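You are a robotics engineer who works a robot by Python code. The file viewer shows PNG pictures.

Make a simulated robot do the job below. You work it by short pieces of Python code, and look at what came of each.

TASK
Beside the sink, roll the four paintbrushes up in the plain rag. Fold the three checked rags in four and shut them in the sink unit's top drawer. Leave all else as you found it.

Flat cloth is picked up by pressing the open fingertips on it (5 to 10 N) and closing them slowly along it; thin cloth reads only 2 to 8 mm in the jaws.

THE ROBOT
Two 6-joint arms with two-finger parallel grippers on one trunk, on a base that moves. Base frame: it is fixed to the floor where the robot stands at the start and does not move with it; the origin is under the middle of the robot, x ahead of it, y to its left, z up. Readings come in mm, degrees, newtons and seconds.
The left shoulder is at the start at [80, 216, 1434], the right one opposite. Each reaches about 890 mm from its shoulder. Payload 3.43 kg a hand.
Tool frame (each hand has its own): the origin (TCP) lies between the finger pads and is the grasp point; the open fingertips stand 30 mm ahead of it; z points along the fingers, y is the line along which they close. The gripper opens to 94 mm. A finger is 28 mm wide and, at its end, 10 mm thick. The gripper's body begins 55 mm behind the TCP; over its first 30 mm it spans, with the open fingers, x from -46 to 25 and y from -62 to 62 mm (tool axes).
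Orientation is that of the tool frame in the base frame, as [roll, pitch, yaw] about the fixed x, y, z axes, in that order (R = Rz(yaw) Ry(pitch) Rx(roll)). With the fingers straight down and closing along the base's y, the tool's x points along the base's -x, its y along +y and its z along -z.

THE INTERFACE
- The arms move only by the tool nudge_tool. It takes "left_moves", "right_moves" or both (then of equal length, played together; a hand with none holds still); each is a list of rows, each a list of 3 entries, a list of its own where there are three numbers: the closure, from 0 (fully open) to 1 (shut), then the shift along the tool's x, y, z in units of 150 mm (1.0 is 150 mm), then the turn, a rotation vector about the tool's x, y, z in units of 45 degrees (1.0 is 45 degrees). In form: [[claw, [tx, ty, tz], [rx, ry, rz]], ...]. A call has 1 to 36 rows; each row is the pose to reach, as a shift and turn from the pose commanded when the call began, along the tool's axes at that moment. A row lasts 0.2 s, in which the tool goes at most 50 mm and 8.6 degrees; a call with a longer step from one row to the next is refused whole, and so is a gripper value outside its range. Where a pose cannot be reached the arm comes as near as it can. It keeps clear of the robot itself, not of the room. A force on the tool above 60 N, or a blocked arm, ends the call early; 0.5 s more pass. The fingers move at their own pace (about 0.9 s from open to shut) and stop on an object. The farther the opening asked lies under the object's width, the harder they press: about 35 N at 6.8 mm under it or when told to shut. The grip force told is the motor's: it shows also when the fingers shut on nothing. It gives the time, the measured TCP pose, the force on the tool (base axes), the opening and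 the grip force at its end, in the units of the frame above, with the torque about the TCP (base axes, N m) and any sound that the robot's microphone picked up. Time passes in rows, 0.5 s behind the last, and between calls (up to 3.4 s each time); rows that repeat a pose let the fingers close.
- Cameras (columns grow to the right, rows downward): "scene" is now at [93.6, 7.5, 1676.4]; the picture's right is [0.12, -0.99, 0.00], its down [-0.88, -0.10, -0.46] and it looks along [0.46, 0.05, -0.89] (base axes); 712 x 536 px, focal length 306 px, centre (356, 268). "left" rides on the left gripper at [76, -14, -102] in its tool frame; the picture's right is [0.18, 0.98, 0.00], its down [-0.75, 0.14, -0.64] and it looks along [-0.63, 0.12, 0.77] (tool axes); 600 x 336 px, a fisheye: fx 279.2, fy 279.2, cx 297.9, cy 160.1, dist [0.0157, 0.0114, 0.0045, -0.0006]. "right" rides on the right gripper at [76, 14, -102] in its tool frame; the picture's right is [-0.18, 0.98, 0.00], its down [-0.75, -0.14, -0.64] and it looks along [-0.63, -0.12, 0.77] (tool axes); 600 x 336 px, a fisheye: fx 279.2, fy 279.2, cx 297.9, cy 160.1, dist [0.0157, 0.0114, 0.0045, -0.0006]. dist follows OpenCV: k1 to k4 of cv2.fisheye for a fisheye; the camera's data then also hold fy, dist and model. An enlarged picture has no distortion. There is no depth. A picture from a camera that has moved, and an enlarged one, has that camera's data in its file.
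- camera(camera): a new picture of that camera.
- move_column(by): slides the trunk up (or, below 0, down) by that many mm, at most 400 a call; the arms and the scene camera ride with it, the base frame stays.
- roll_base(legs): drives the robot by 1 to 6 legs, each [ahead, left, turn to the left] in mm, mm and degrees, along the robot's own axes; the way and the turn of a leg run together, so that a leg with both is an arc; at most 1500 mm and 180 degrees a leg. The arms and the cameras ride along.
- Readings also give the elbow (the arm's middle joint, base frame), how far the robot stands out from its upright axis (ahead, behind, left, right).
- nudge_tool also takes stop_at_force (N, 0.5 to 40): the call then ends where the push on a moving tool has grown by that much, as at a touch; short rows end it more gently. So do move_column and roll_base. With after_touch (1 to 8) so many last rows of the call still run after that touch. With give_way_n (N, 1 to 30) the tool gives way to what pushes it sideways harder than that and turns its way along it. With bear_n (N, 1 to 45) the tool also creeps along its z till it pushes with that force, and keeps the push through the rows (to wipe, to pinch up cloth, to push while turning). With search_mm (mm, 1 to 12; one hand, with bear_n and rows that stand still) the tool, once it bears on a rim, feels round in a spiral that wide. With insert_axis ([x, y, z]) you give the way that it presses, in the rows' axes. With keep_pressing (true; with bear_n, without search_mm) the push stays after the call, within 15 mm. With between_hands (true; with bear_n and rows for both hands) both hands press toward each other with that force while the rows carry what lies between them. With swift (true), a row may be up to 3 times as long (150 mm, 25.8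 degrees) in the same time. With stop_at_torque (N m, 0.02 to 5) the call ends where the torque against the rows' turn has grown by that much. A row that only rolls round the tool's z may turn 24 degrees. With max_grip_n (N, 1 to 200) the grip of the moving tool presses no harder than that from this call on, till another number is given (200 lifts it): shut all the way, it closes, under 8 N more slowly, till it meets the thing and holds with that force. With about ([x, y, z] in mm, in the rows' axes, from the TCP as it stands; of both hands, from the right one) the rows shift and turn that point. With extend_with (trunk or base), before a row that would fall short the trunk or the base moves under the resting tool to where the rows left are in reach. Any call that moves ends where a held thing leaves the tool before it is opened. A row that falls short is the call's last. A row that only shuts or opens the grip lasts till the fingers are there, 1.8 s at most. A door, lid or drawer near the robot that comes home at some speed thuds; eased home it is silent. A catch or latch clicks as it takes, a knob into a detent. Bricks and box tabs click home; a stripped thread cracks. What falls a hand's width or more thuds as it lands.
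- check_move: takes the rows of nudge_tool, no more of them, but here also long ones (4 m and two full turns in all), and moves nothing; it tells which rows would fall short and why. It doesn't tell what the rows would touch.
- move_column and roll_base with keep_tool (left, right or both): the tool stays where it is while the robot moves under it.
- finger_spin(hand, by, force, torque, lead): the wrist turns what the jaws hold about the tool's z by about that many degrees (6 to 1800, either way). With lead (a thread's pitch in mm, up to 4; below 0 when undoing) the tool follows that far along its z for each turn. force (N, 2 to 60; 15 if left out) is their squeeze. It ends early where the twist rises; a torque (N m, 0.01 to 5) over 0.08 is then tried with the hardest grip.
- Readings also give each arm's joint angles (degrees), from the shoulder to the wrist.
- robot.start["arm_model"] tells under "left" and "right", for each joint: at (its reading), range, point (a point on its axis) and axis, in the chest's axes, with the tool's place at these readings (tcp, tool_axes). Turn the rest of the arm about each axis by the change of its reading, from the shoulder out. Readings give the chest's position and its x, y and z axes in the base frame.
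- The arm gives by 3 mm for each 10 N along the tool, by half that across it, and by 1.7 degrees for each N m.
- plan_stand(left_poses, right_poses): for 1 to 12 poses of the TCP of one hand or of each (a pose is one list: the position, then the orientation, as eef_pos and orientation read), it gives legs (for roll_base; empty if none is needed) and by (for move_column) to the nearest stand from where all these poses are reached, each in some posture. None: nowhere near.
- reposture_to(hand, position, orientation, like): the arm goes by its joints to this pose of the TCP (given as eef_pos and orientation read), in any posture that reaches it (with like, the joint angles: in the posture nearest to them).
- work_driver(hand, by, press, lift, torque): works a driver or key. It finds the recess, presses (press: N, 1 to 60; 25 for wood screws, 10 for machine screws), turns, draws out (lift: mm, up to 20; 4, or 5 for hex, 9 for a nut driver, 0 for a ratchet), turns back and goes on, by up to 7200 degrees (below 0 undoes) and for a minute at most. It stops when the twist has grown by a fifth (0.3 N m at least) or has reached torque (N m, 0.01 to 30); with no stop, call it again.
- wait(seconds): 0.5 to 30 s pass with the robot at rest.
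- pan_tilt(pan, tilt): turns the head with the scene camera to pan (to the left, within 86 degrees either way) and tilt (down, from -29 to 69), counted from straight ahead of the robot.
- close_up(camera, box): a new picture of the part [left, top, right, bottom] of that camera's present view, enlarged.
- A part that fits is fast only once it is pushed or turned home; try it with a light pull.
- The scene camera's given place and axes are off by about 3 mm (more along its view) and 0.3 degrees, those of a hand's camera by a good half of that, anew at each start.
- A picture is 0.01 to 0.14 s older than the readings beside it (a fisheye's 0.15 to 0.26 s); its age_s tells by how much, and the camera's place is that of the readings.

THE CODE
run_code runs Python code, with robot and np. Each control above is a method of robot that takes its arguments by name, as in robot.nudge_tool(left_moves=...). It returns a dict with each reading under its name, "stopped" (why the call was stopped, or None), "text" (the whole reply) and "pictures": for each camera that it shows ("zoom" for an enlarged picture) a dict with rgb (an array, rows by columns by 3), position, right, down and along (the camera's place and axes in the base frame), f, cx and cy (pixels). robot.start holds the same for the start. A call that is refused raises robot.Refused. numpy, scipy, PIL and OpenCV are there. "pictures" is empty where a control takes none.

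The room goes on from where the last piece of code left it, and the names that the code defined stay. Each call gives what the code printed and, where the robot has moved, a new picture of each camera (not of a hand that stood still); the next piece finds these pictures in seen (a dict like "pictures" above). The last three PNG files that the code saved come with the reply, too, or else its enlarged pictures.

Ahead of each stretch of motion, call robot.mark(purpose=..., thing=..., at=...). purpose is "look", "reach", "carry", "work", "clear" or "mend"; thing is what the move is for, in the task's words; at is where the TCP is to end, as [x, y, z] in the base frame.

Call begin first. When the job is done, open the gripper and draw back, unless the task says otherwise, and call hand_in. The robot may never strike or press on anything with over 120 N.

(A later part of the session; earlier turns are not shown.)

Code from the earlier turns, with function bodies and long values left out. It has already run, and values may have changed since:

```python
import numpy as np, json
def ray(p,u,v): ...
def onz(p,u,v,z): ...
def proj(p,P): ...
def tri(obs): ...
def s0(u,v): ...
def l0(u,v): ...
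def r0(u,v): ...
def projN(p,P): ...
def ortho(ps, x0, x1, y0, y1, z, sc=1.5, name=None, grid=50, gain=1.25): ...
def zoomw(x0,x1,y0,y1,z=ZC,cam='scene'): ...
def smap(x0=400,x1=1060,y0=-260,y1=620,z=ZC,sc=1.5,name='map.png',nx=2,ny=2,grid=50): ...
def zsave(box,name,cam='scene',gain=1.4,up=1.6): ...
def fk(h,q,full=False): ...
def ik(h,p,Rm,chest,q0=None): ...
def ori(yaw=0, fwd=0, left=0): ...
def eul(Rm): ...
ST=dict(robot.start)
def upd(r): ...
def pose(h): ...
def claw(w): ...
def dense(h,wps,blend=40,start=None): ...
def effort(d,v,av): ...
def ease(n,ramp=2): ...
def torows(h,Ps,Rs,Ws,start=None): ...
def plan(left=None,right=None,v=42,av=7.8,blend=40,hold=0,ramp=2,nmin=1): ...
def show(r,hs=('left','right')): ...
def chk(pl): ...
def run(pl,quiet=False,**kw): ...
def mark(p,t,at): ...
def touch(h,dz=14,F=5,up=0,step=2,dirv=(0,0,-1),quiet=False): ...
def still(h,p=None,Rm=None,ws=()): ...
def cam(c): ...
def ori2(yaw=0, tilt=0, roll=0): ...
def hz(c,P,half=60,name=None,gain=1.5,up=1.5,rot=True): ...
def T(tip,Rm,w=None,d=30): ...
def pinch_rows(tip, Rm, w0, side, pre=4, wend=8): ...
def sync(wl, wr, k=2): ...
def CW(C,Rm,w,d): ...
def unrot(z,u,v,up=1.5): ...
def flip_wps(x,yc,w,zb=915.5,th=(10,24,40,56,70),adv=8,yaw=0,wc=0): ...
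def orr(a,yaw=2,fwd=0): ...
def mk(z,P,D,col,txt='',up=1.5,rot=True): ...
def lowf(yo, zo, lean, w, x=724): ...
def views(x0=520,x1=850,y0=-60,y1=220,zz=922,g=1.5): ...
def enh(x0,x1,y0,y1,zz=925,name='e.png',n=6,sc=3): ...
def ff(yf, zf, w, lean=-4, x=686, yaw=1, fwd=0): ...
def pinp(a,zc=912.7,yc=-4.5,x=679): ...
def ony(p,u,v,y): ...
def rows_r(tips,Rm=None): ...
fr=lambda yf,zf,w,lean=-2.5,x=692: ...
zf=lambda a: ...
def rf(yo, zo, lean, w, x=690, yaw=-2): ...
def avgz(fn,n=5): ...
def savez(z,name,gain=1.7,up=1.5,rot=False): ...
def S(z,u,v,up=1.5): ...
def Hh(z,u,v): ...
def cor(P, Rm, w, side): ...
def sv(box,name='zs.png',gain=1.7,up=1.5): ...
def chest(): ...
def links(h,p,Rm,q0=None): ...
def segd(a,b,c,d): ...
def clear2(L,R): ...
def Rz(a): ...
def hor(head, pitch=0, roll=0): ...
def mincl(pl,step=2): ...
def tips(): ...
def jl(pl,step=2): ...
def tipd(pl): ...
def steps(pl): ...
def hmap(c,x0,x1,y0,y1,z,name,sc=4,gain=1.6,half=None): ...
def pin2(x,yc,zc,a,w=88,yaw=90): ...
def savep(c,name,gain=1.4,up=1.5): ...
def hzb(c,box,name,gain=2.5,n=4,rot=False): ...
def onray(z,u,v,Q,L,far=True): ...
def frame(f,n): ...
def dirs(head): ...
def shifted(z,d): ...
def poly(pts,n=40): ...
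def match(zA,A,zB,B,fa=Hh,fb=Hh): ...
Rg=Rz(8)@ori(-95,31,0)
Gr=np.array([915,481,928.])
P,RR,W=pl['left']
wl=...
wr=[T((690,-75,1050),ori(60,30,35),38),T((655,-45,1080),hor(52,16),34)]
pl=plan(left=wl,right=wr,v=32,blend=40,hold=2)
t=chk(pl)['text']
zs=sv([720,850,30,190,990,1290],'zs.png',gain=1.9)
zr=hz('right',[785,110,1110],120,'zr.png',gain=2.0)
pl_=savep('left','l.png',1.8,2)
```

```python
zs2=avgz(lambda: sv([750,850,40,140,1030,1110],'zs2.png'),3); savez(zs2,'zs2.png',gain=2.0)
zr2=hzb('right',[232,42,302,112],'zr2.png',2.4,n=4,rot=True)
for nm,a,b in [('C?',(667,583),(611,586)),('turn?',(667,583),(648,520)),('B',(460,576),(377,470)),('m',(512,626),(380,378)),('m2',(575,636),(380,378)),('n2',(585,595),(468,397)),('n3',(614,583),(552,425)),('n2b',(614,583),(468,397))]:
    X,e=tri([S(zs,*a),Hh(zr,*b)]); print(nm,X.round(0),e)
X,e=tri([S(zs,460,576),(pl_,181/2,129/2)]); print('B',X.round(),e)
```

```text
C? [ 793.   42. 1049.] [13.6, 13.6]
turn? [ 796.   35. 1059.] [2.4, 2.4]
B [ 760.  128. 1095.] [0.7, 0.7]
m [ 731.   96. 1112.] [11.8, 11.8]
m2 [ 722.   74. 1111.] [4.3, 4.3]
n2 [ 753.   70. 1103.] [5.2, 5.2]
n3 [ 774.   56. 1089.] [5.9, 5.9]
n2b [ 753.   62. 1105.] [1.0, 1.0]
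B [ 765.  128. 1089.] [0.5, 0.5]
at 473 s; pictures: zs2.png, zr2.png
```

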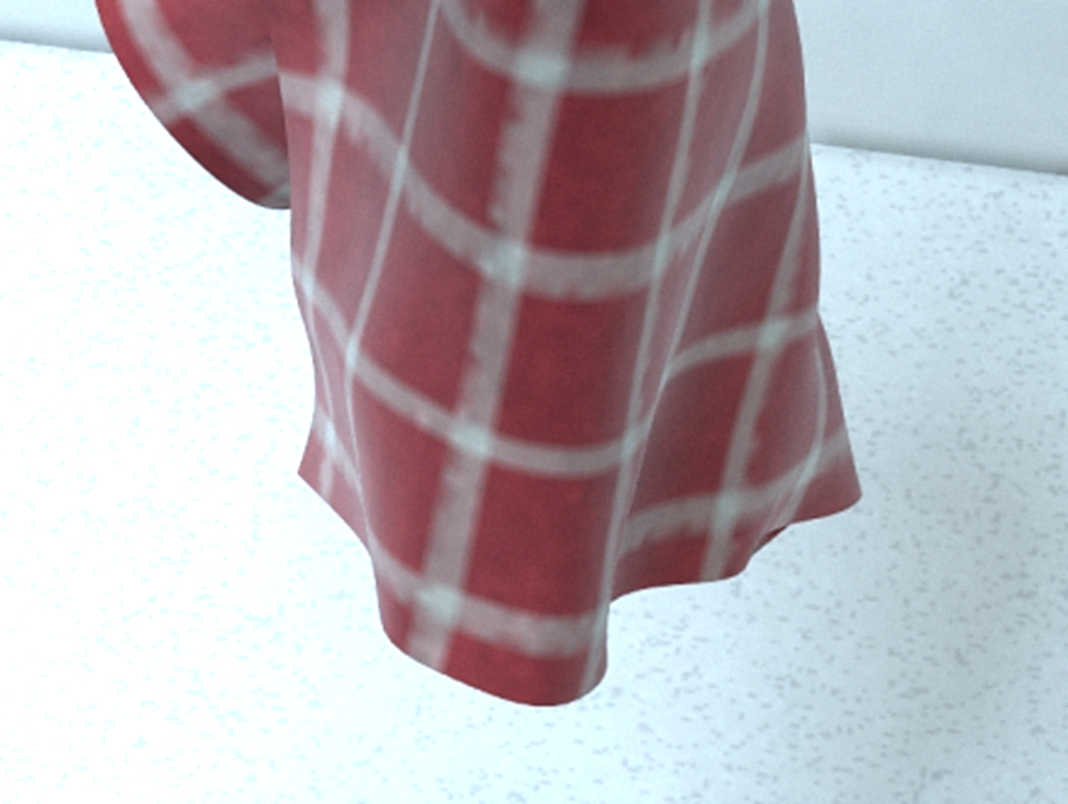

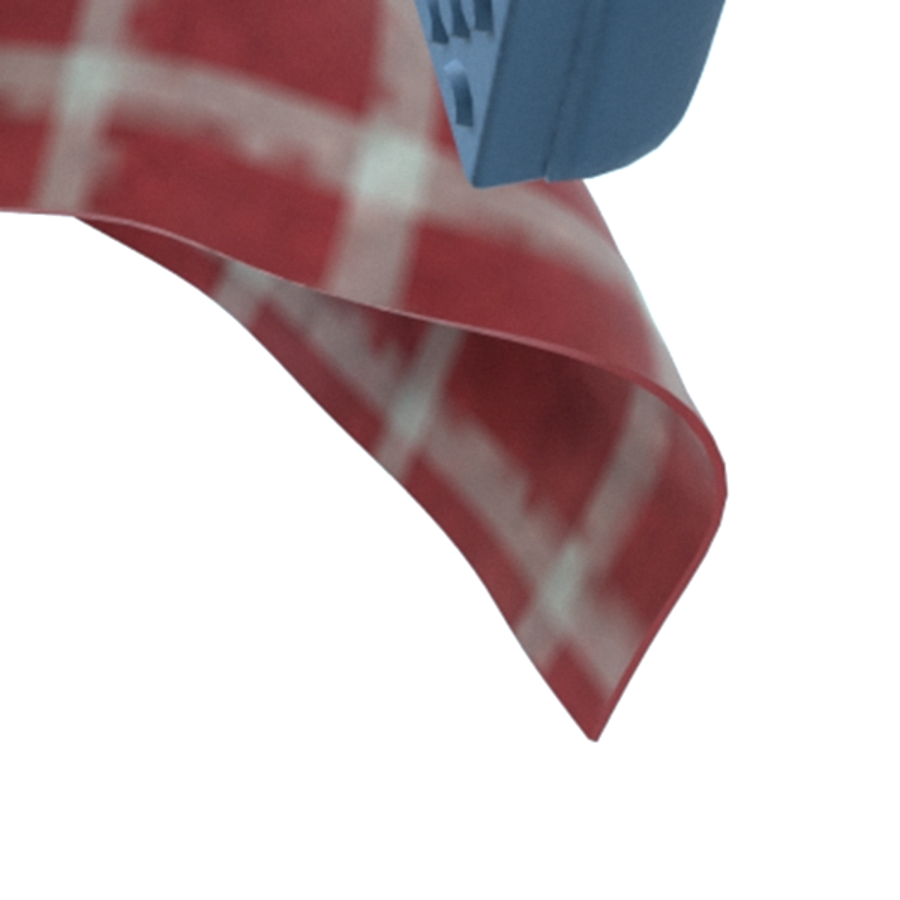

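```python
zs3=avgz(lambda: sv([760,850,110,200,1130,1230],'zs3.png'),3); savez(zs3,'zs3.png',gain=2.0)
zl2=hzb('left',[90,0,330,200],'zl2.png',2.0,n=2)
zr3=hzb('right',[300,60,420,180],'zr3.png',2.4,n=2,rot=True)
```

```text
at 473 s; pictures: zs3.png, zl2.png, zr3.png
```

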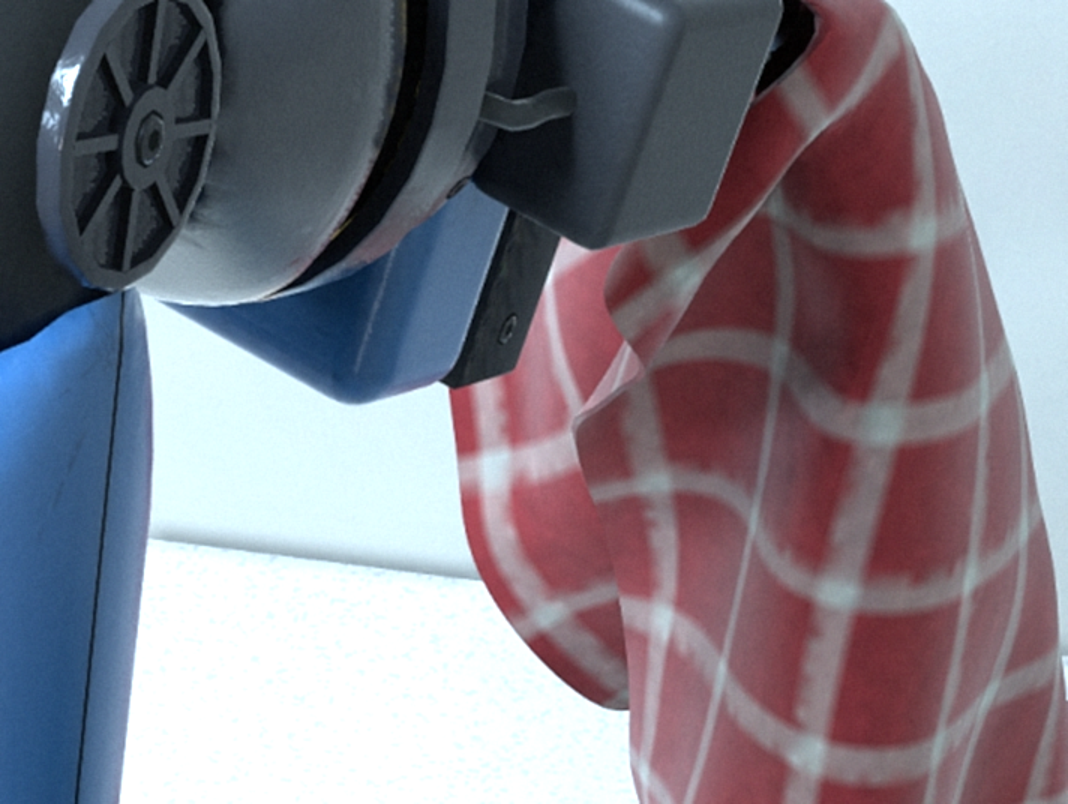

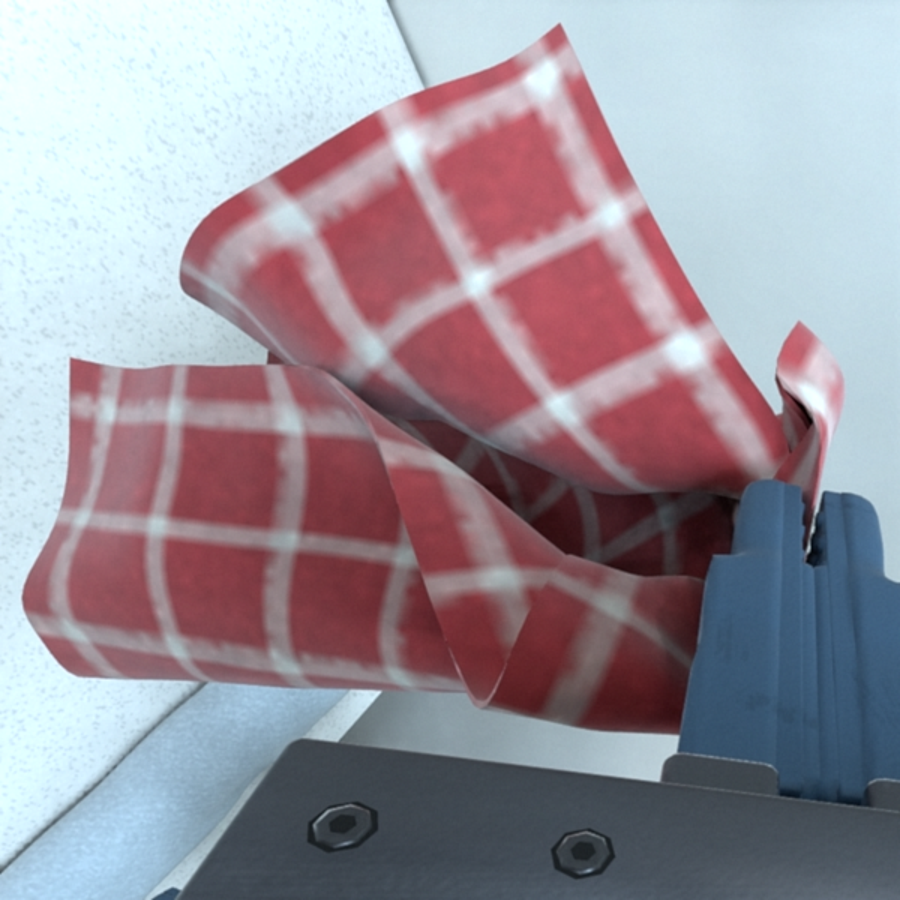

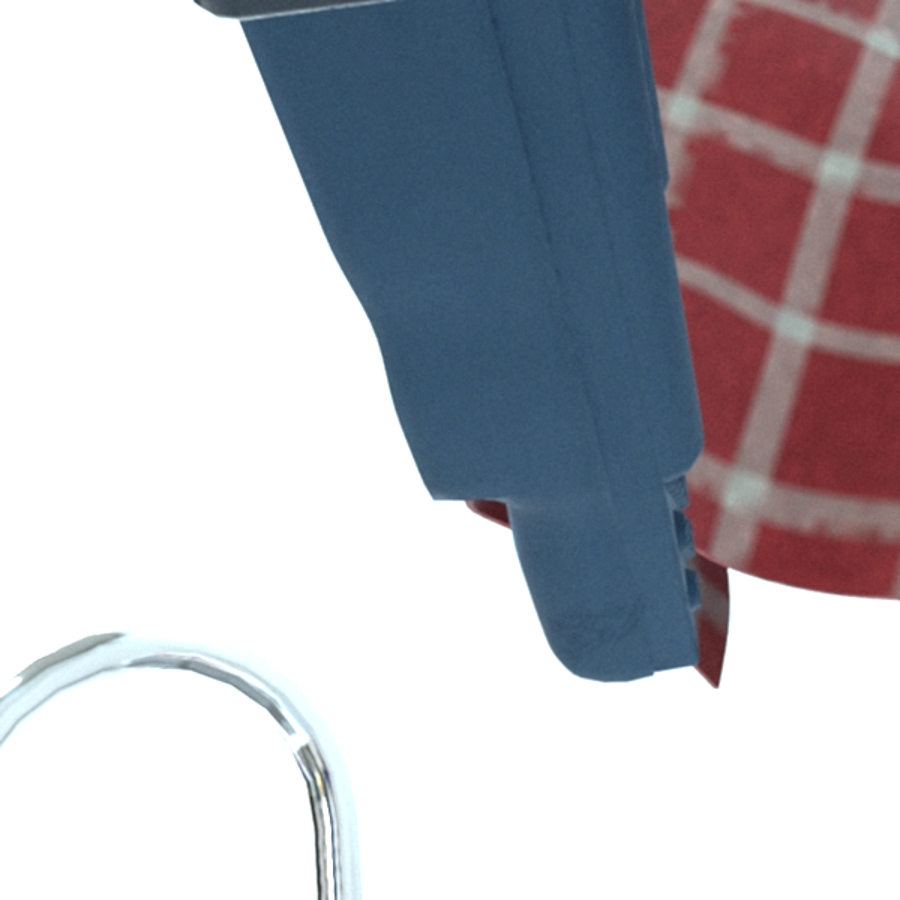

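```python
zs4=avgz(lambda: sv([735,790,105,150,1195,1245],'zs4.png'),5); savez(zs4,'zs4.png',gain=2.0)
zl3=hzb('left',[145,105,245,175],'zl3.png',2.2,n=4)
for nm,a,b in [('E',(645,372),(485,705)),('E?',(605,305),(485,705)),('k1',(575,420),(370,410)),('k1b',(575,420),(325,370)),('k2',(605,305),(550,570)),('i',(682,278),(615,600)),('i2',(682,278),(510,577)),('j1',(652,482),(290,415)),('j2',(660,620),(175,410)),('D1',(492,468),(290,220)),('D1b',(492,468),(405,148)),('D2',(545,617),(290,220))]:
    X,e=tri([S(zs3,*a),S(zl2,*b)]); print(nm,X.round(0),e)
import cv2
obj=np.array([[0,0,0],[1,0,0],[2,0,0],[0,1,0],[1,1,0],[0,2,0],[1,2,0],[2,1,0]],float)*29.7
img=np.array([(540,77),(612,215),(685,350),(405,148),(477,283),(290,220),(372,352),(560,405)],float)/1.5
K=np.array([[zl2['f'],0,zl2['cx']],[0,zl2['f'],zl2['cy']],[0,0,1]])
ok,rv,tv=cv2.solvePnP(obj,img,K,None); Rc=np.stack([zl2['right'],zl2['down'],zl2['along']],1)
for o in [[-10,-10,0],[0,0,0],[59,0,0],[0,59,0]]: print(o,np.round(np.array(zl2['position'])+Rc@(cv2.Rodrigues(rv)[0]@np.array(o,float)+tv.ravel())))
```

```text
E [ 728.  131. 1262.] [3.4, 3.4]
E? [ 728.  139. 1271.] [0.7, 0.7]
k1 [ 769.  146. 1212.] [0.3, 0.3]
k1b [ 773.  149. 1204.] [3.6, 3.6]
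k2 [ 752.  138. 1259.] [6.7, 6.7]
i [ 756.  126. 1264.] [8.3, 8.3]
i2 [ 755.  129. 1253.] [1.4, 1.4]
j1 [ 768.  137. 1193.] [7.1, 7.1]
j2 [ 760.  135. 1168.] [9.4, 9.4]
D1 [ 795.  163. 1178.] [0.8, 0.8]
D1b [ 827.  160. 1163.] [12.0, 12.0]
D2 [ 810.  149. 1136.] [7.6, 7.6]
[-10, -10, 0] [ 855.  178. 1212.]
[0, 0, 0] [ 843.  171. 1213.]
[59, 0, 0] [ 817.  137. 1254.]
[0, 59, 0] [ 796.  162. 1177.]
at 473 s; pictures: zs4.png, zl3.png
```

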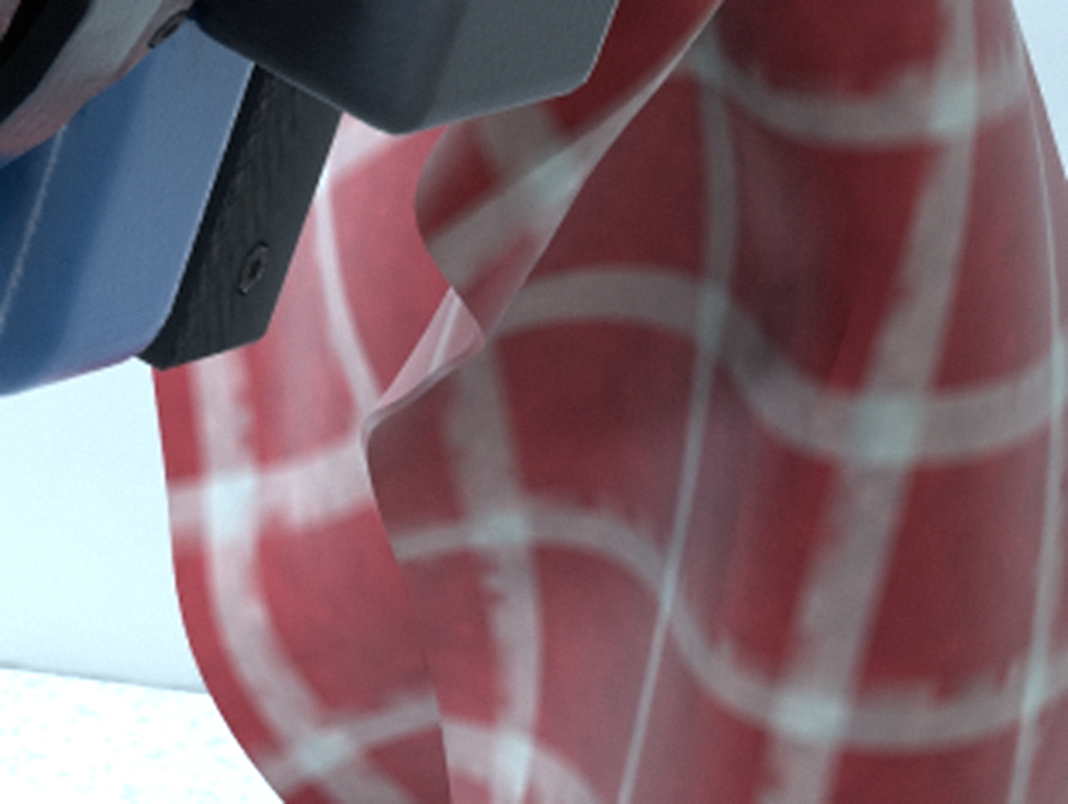

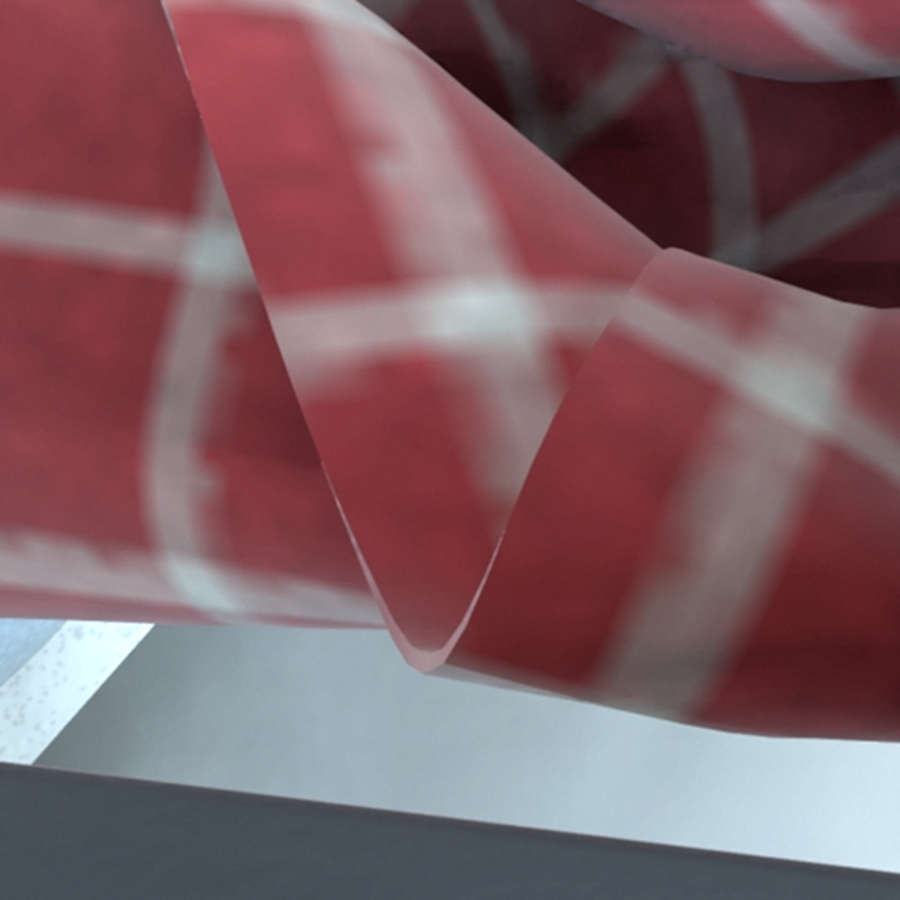

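```python
wl=[T((765,122,1295),Rz(-55)@ori(-110,63,0),0),T((742,115,1288),Rz(-86)@ori(-122,64,0),0)]
wr=[T((700,-68,1135),hor(66,12),34),T((742,-80,1185),hor(80,6),34)]
pl=plan(left=wl,right=wr,v=30,av=6,blend=30,hold=2)
t=chk(pl)['text']; print(len(pl['left'][0]),t); jl(pl); print(mincl(pl)[0])
if 'every row' in t:
    mark('reach','checked rag (red), a corner',wr[-1][0])
    r=run(pl)
```

```text
17 every row is in reach
left [(125, 10, -94, -100, 0), (124, 21, -93, -109, 0), (122, 32, -94, -119, 0), (119, 42, -96, -129, 0), (114, 51, -98, -139, 0), (109, 60, -100, -149, 0), (103, 67, -104, -159, 0), (99, 70, -107, -165, 0), (99, 70, -107, -165, 0), (99, 70, -107, -165, 0)]
right [(117, 69, -81, -64, 0), (113, 71, -85, -64, 0), (110, 74, -89, -64, 0), (105, 77, -93, -64, 0), (100, 81, -96, -65, 0), (94, 84, -99, -66, 0), (88, 87, -102, -67, 0), (84, 89, -103, -68, 0), (84, 89, -103, -68, 0), (84, 89, -103, -68, 0)]
[259, 244, 229, 215, 202, 190, 180, 177, 177, 177]
 left: p=[ 739.9  141.7 1301.3] z_axis=[  6. -90. -44.] y_axis=[-51. -41.  76.] F=[-0.5, -1.2, -1.5] w=2.5 g=19.7 q=[   1.   40.    0.   99.   70. -108. -165.]
 right: p=[ 736.3 -109.3 1188.6] z_axis=[ 17.  98. -11.] y_axis=[-99.  17.   0.] F=[-1.3, 0.2, -0.8] w=33.0 g=0.0 q=[  22.   28.    0.   84.   89. -104.  -68.]
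  > left joints allow a turn about the tool's z of: [0.0, -330.0]
  > right joints allow a turn about the tool's z of: [240.0, -100.0]
at 476 s; pictures: scene, right, left
```

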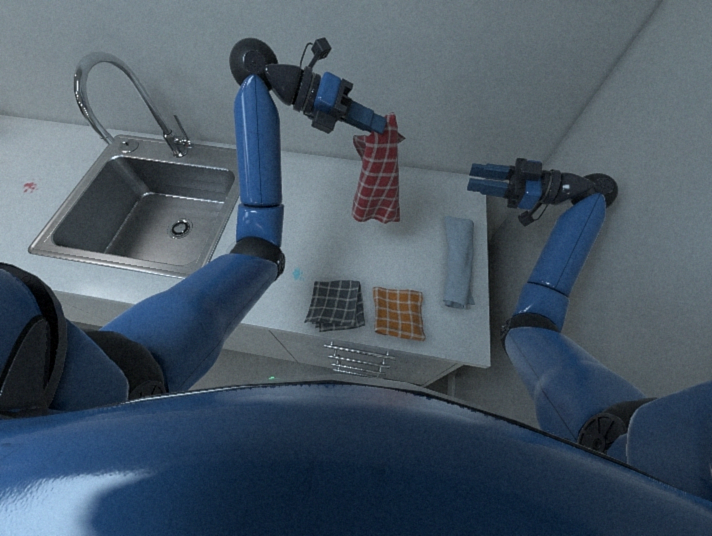

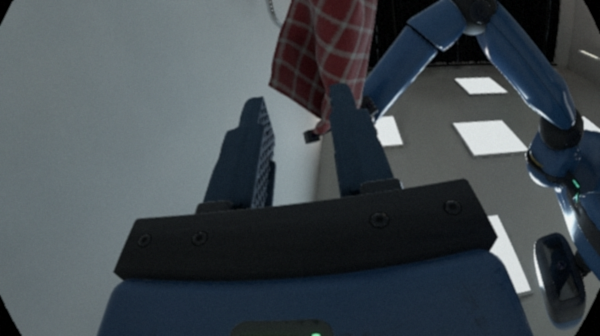

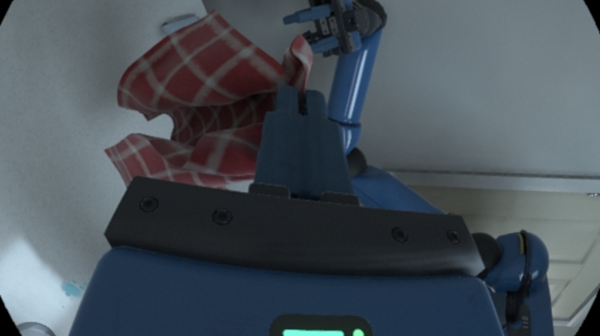

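```python
for i in range(3): cam('right')
zs=sv([690,820,0,170,1020,1290],'zs.png',gain=1.9)
zr=hz('right',[760,40,1190],130,'zr.png',gain=2.0)
```

```text
at 477 s; pictures: zs.png, zr.png
```

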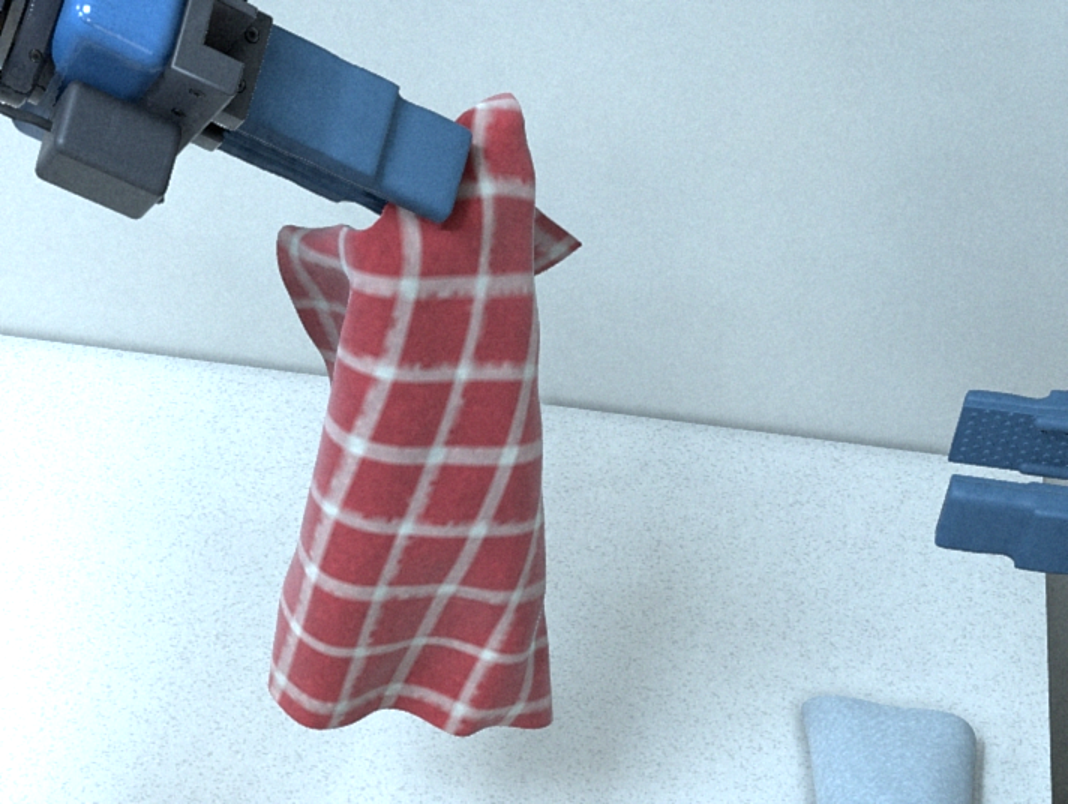

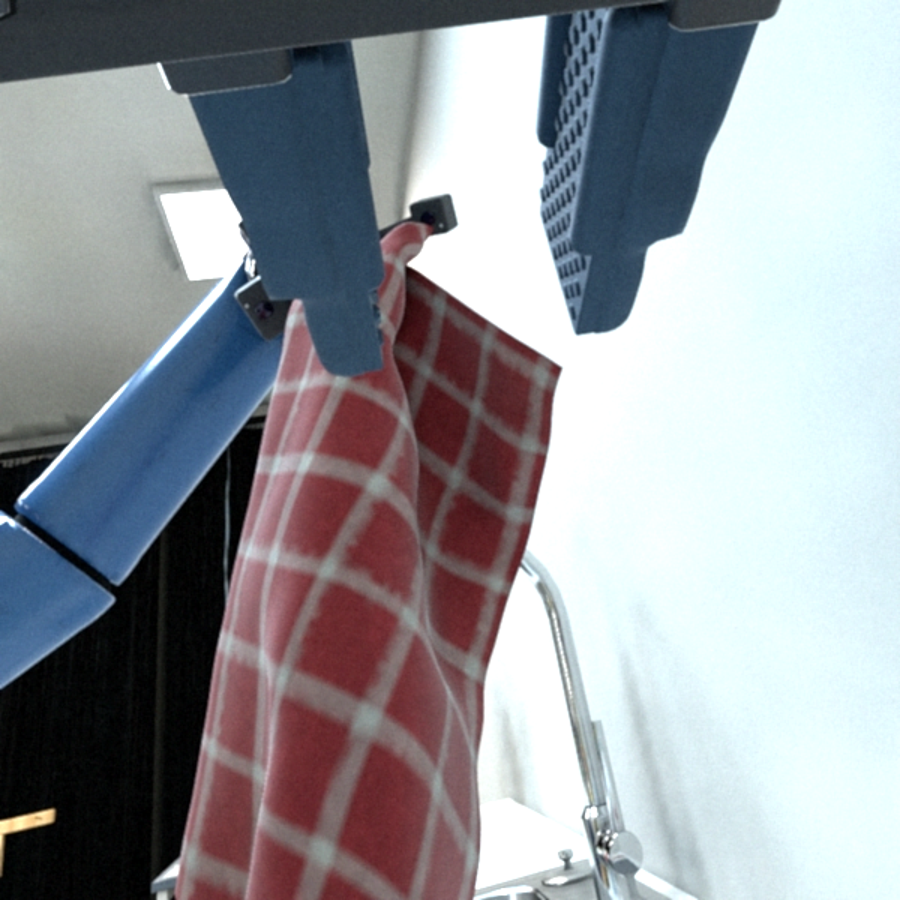

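```python
zl2=hzb('left',[90,0,330,200],'zl2.png',2.0,n=2)
zr2=hzb('right',[250,20,340,130],'zr2.png',2.6,n=3,rot=True)
X,e=tri([S(zs,581,244),Hh(zr,561,368)]); print('D',X.round(),e)
```

```text
D [ 809.   64. 1212.] [0.9, 0.9]
at 477 s; pictures: zl2.png, zr2.png
```

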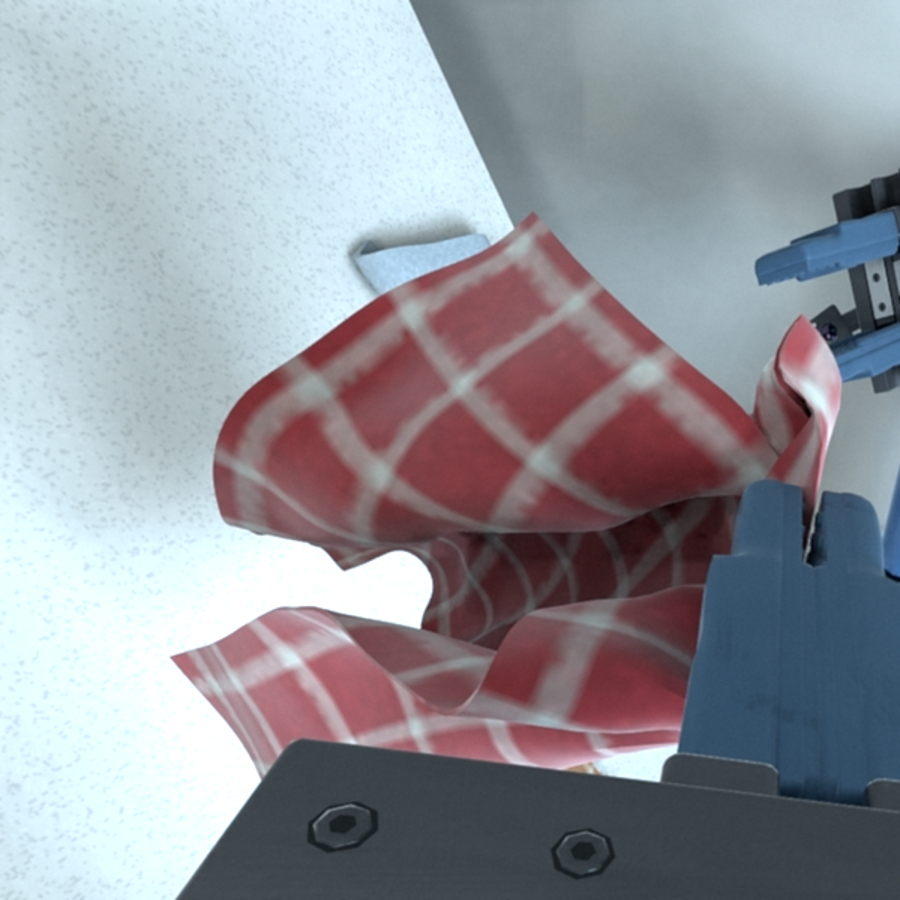

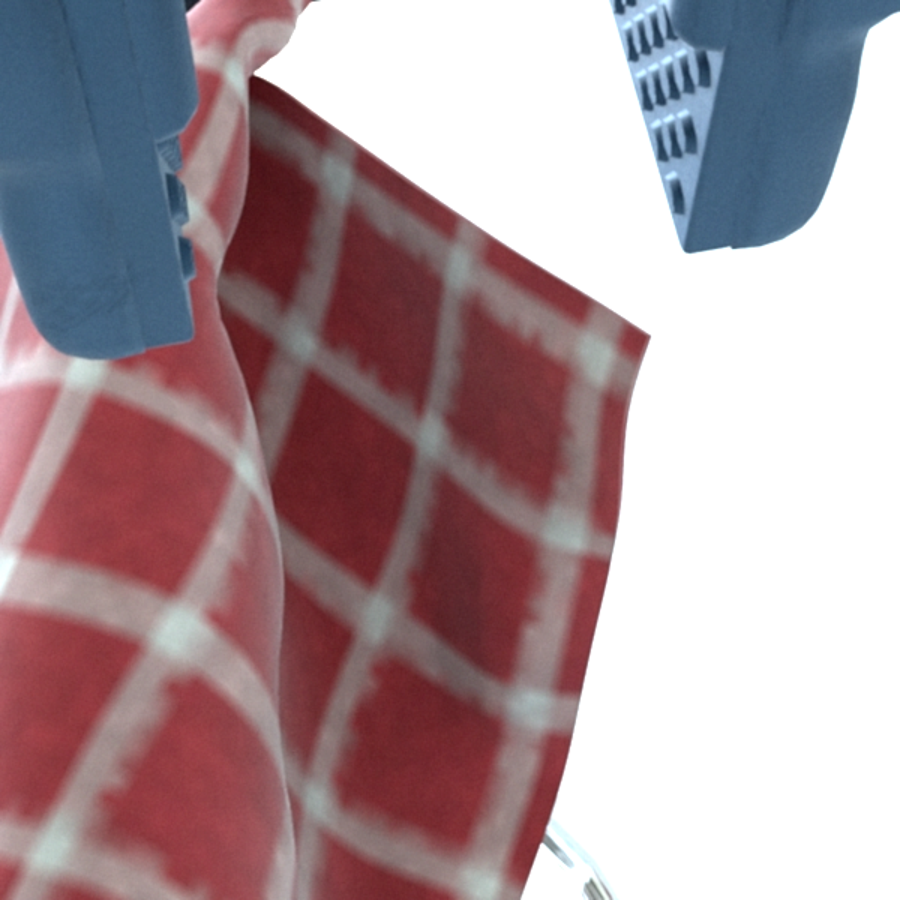

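```python
Q={}
for nm,a,b in [('D',(533,211),(651,336)),('00',(522,245),(597,358)),('10',(577,298),(460,266)),('20',(645,372),(336,173)),('01',(410,315),(567,531)),('11',(462,384),(432,435)),('02',(312,390),(527,710)),('12',(380,472),(377,618)),('21',(542,463),(300,337))]:
    X,e=tri([S(zl2,*a),Hh(zr2,*b)]); Q[nm]=X; print(nm,X.round(0),e)
ea=Q['10']-Q['00']+Q['11']-Q['01']; ea/=np.linalg.norm(ea); eb=Q['01']-Q['00']+Q['11']-Q['10']; eb/=np.linalg.norm(eb)
nn=np.cross(ea,eb); nn/=np.linalg.norm(nn); dg=(ea+eb)/np.linalg.norm(ea+eb)
print('ea',ea.round(2),'eb',eb.round(2),'n',nn.round(2),'diag',dg.round(2),np.degrees(np.arctan2(dg[1],dg[0])))
```

```text
D [ 812.   65. 1215.] [1.6, 1.6]
00 [ 806.   74. 1215.] [1.9, 1.9]
10 [ 793.   88. 1237.] [2.6, 2.6]
20 [ 778.  103. 1261.] [2.1, 2.1]
01 [ 803.   97. 1196.] [1.7, 1.7]
11 [ 788.  109. 1216.] [1.6, 1.6]
02 [ 797.  116. 1174.] [2.1, 2.1]
12 [ 777.  124. 1192.] [2.1, 2.1]
21 [ 770.  118. 1238.] [1.6, 1.6]
ea [-0.5  0.5  0.7] eb [-0.1  0.7 -0.7] n [-0.8 -0.4 -0.3] diag [-0.5  0.9  0.1] 118.45258059074746
at 477 s; pictures: none, as the robot has not moved
```

```python
D=np.array([810.5,65,1213.5])
pL,RL=pose('left')
for dL in ([0,0,0],[-70,0,-50],[-110,20,-50],[-70,60,-50],[-130,60,-50]):
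    ql,el,Ll=links('left',pL+dL,RL)
    out=[]
    for hd,pt in [(95,0),(100,0),(105,0),(110,0),(100,15),(105,-10)]:
        f=np.array([np.cos(np.radians(hd))*np.cos(np.radians(pt)),np.sin(np.radians(hd))*np.cos(np.radians(pt)),-np.sin(np.radians(pt))])
        Rr=frame(f,nn); q,e,Lr=links('right',T(D+dL-30*f,Rr)[0],Rr); q2,e2,Lr2=links('right',T(D+dL+28*f,Rr)[0],Rr)
        out.append((hd,pt,int(q[5]),int(q2[5]),round(max(e,e2))))
    print(dL,np.round(ql),round(el),out)
```

```text
[0, 0, 0] [   1.   40.    0.   99.   70. -108. -165.] 0 [(95, 0, -102, -97, 0), (100, 0, -107, -101, 0), (105, 0, -110, -106, 3), (110, 0, -112, -110, 18), (100, 15, -109, -104, 0), (105, -10, -110, -107, 13)]
[-70, 0, -50] [   1.   27.    0.  114.   71. -108. -164.] 0 [(95, 0, -103, -97, 0), (100, 0, -107, -102, 0), (105, 0, -112, -106, 0), (110, 0, -114, -111, 5), (100, 15, -110, -105, 0), (105, -10, -112, -106, 0)]
[-110, 20, -50] [   5.   22.    0.  122.   74. -111. -161.] 0 [(95, 0, -101, -95, 0), (100, 0, -106, -99, 0), (105, 0, -110, -104, 0), (110, 0, -114, -108, 0), (100, 15, -110, -104, 0), (105, -10, -109, -102, 0)]
[-70, 60, -50] [   9.   27.    0.  112.   76. -113. -167.] 0 [(95, 0, -97, -91, 0), (100, 0, -101, -95, 0), (105, 0, -106, -100, 0), (110, 0, -110, -105, 0), (100, 15, -105, -99, 0), (105, -10, -106, -100, 0)]
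[-130, 60, -50] [  11.   21.    0.  125.   80. -115. -161.] 0 [(95, 0, -97, -90, 0), (100, 0, -101, -95, 0), (105, 0, -106, -99, 0), (110, 0, -110, -104, 0), (100, 15, -106, -100, 0), (105, -10, -104, -98, 0)]
at 477 s; pictures: none, as the robot has not moved
```

```python
f=np.array([np.cos(np.radians(101)),np.sin(np.radians(101)),0.]); Rr=frame(f,nn)
Gt=D+26*dg-2.5*Rr[:,1]
print(Gt.round(),Rr.T@(D-Gt))
wr=[T((792,-10,1208),frame([0.03,1,-0.03],[-0.97,0,-0.15]),32),T(Gt-48*f,Rr,32),T(Gt,Rr,32)]
pl=plan(right=wr,v=24,av=5,blend=14)
P,RR,W=pl['right']
for w in [24,16,8,0,0]: P.append(P[-1]); RR.append(RR[-1]); W.append(float(w))
t=chk(pl)['text']; print(len(P),t); jl(pl); print(mincl(pl)[0])
if 'every row' in t:
    mark('reach','checked rag (red), a corner',wr[-1][0])
    r=run(pl,max_grip_n=25)
    zr=hz('right',Gt,80,'zr.png',gain=2.4)
    zl2=hzb('left',[90,0,330,200],'zl2.png',2.0,n=1)
```

```text
[ 800.   88. 1216.] [  3.7  -4.5 -24.8]
16 every row is in reach
right [(83, 89, -103, -69, 0), (75, 90, -102, -76, 0), (65, 91, -101, -84, 0), (51, 91, -105, -96, 0), (44, 91, -105, -103, 0), (47, 91, -103, -101, 0), (47, 91, -103, -101, 0), (47, 91, -103, -101, 0), (47, 91, -103, -101, 0)]
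[170, 138, 110, 89, 66, 53, 53, 53, 53]
 right: p=[ 806.3   58.5 1216.2] z_axis=[-19.  98.   0.] y_axis=[-93. -18. -32.] F=[-1.3, 1.1, -0.4] w=2.0 g=21.0 q=[   2.   48.    0.   49.   92. -103. -101.]
  > right joints allow a turn about the tool's z of: [270.0, -70.0]
at 482 s; pictures: scene, right, zr.png, zl2.png
```

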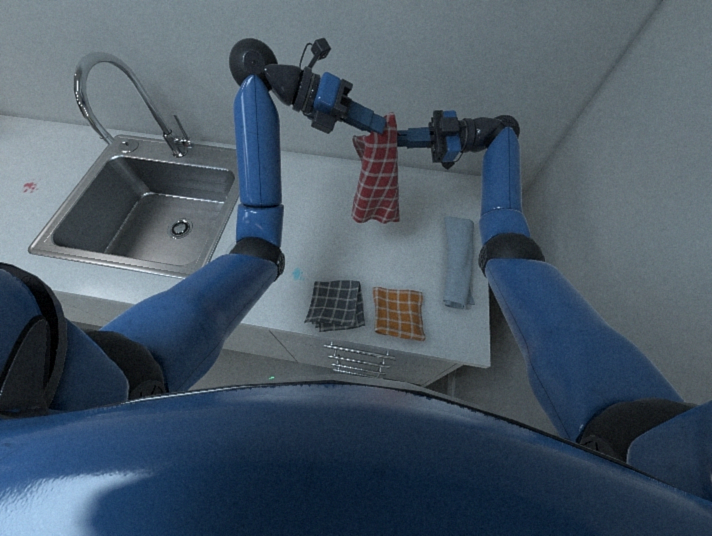

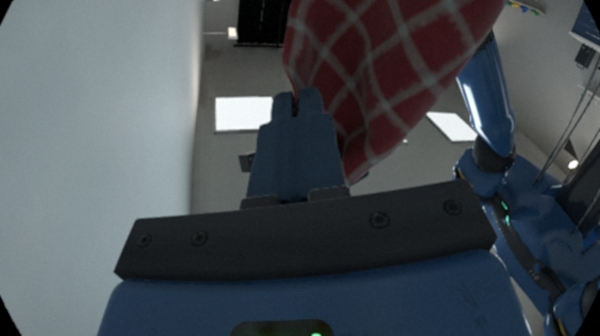

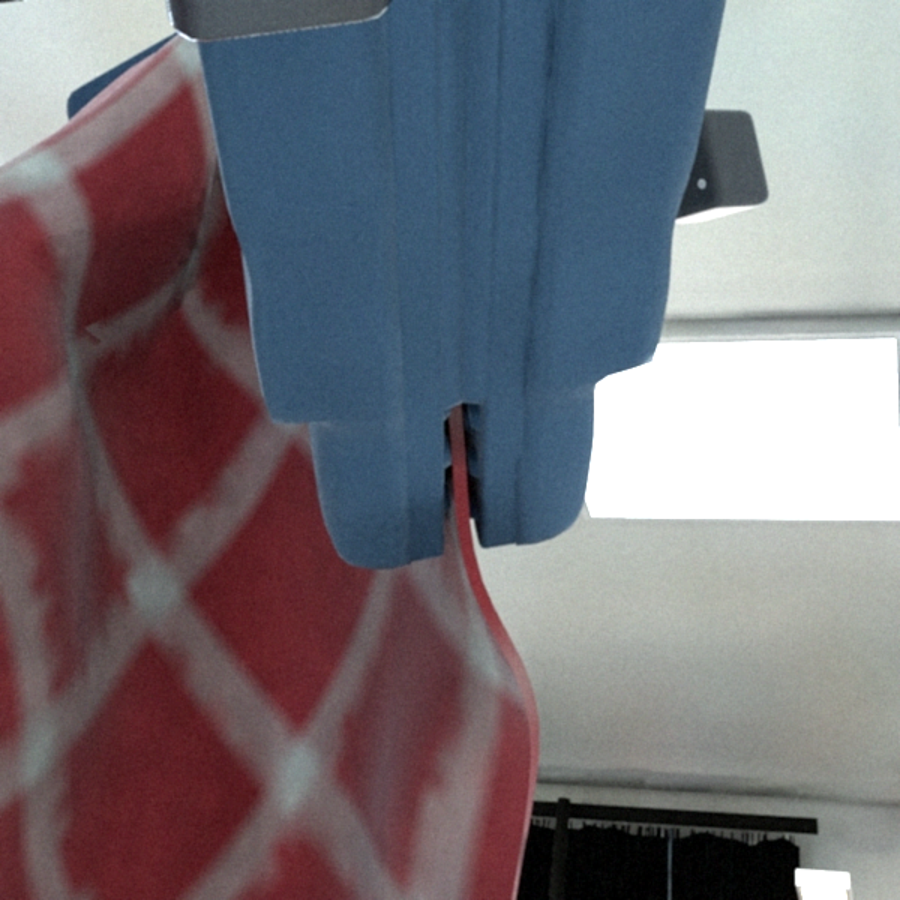

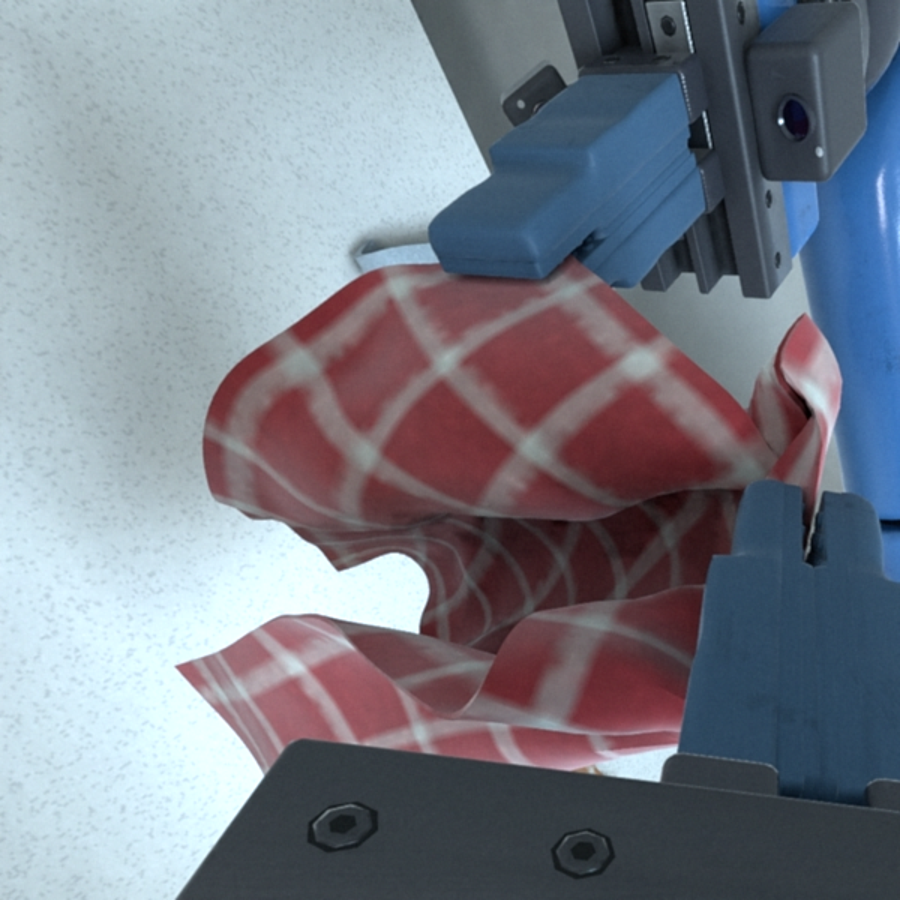

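```python
Rf=Rz(30)@ori(90,60,0)
wr=[T((796,76,1256),hor(66,14,52),0),T((790,68,1298),Rf,0)]
wl=[T((752,138,1268),Rz(-65)@ori(-95,64,0),0),T((768,146,1248),Rz(-45)@ori(-62,64,0),0)]
pl=plan(left=wl,right=wr,v=30,av=7.5,blend=20,hold=0)
P,RR,W=pl['left']; P2,RR2,W2=pl['right']
for w in [18,32,34]:
    P.append(P[-1]); RR.append(RR[-1]); W.append(float(w)); P2.append(P2[-1]); RR2.append(RR2[-1]); W2.append(0.)
t=chk(pl)['text']; print(len(P),t); jl(pl); print(mincl(pl)[0]); print(tipd(pl))
```

```text
17 every row is in reach
left [(100, 69, -106, -163, 0), (104, 66, -103, -151, 0), (109, 61, -100, -138, 0), (113, 55, -97, -125, 0), (116, 51, -93, -113, 0), (119, 44, -90, -99, 0), (121, 38, -89, -86, 0), (121, 37, -89, -84, 0), (121, 37, -89, -84, 0), (121, 37, -89, -84, 0)]
right [(52, 90, -101, -100, 0), (71, 84, -95, -97, 0), (87, 76, -89, -96, 0), (100, 65, -83, -96, 0), (110, 50, -86, -93, 0), (117, 34, -91, -93, 0), (122, 18, -95, -96, 0), (122, 15, -96, -97, 0), (122, 15, -96, -97, 0), (122, 15, -96, -97, 0)]
[50, 39, 32, 30, 31, 37, 48, 51, 51, 51]
[94. 89. 83. 79. 76. 75. 74. 74. 75. 77. 81. 87. 92. 95. 95. 95. 95.]
at 483 s; pictures: scene
```

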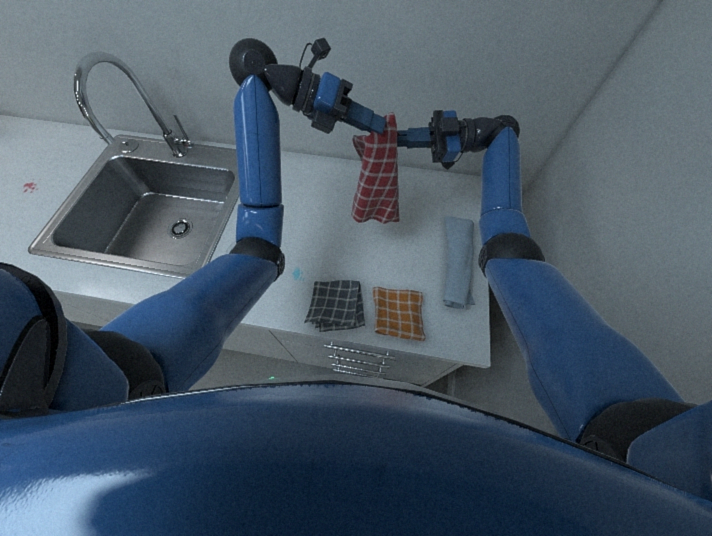

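```python
mark('work','checked rag (red): hang it by a corner',wr[-1][0])
r=run(pl)
if ST['left_grip_width']>25:
    wl=[T((725,185,1215),Rz(-45)@ori(-42,68,0),34),T((668,205,1105),hor(-42,10),32)]
    pl=plan(left=wl,v=30,av=7.5,blend=25,hold=1)
    t=chk(pl)['text']; print(t)
    if 'every row' in t:
        mark('reach','checked rag (red), second corner',wl[-1][0])
        r=run(pl)
```

```text
left: p=[ 748.9  164.5 1261. ] z_axis=[ 64. -64. -44.] y_axis=[60.  6. 80.] F=[-1.0, -1.1, -0.3] w=34.4 g=0.1 q=[ -3.  24.   0. 122.  37. -89. -84.]
 right: p=[ 767.6   54.3 1313.4] z_axis=[ 75.  44. -50.] y_axis=[-43. -25. -87.] F=[-1.1, -1.9, -1.1] w=2.0 g=20.9 q=[-12.  33.   0. 123.  16. -96. -97.]
  > left joints allow a turn about the tool's z of: [80.0, -250.0]
  > right joints allow a turn about the tool's z of: [270.0, -70.0]
every row is in reach
 left: p=[ 645.1  225.1 1110.7] z_axis=[ 73. -66. -18.] y_axis=[67. 74. -0.] F=[0.2, -0.5, 0.4] w=31.5 g=0.1 q=[ 10. -12.   0. 124.  64. -60. -58.]
  > left joints allow a turn about the tool's z of: [110.0, -230.0]
at 490 s; pictures: scene, right, left
```

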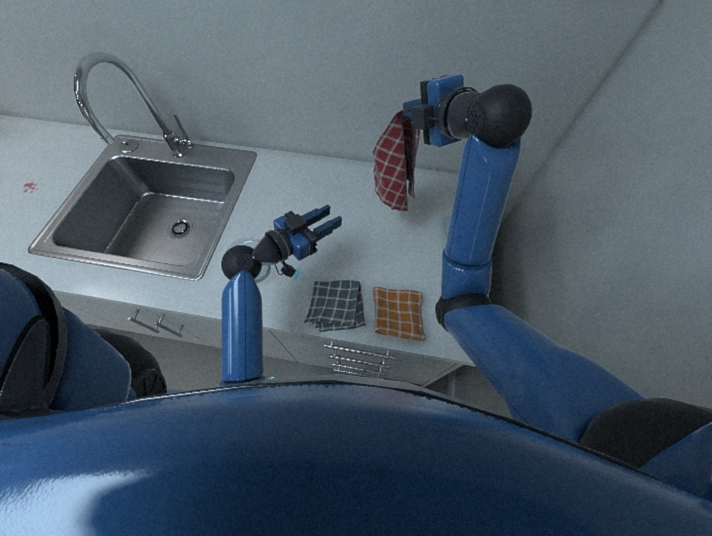

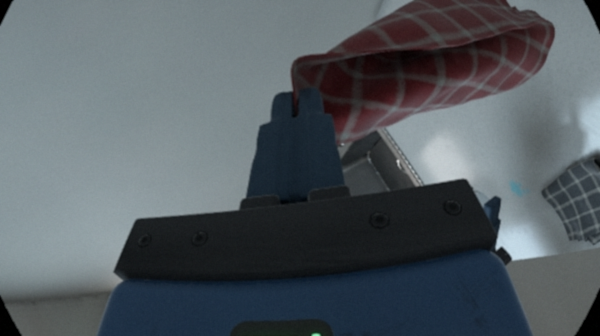

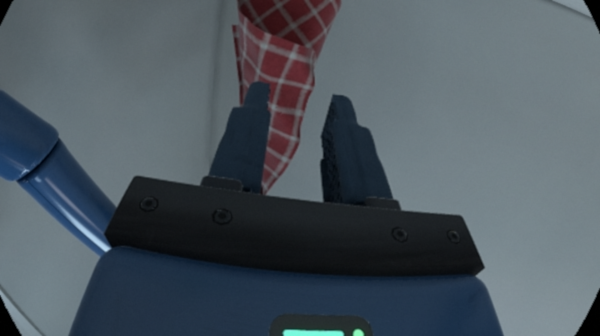

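```python
for i in range(4): cam('right')
zs=sv([720,850,10,170,960,1290],'zs.png',gain=1.9)
zl=hz('left',[780,95,1110],130,'zl.png',gain=2.2)
zr=hzb('right',[330,0,560,200],'zr.png',2.2,n=1)
```

```text
at 492 s; pictures: zs.png, zl.png, zr.png
```

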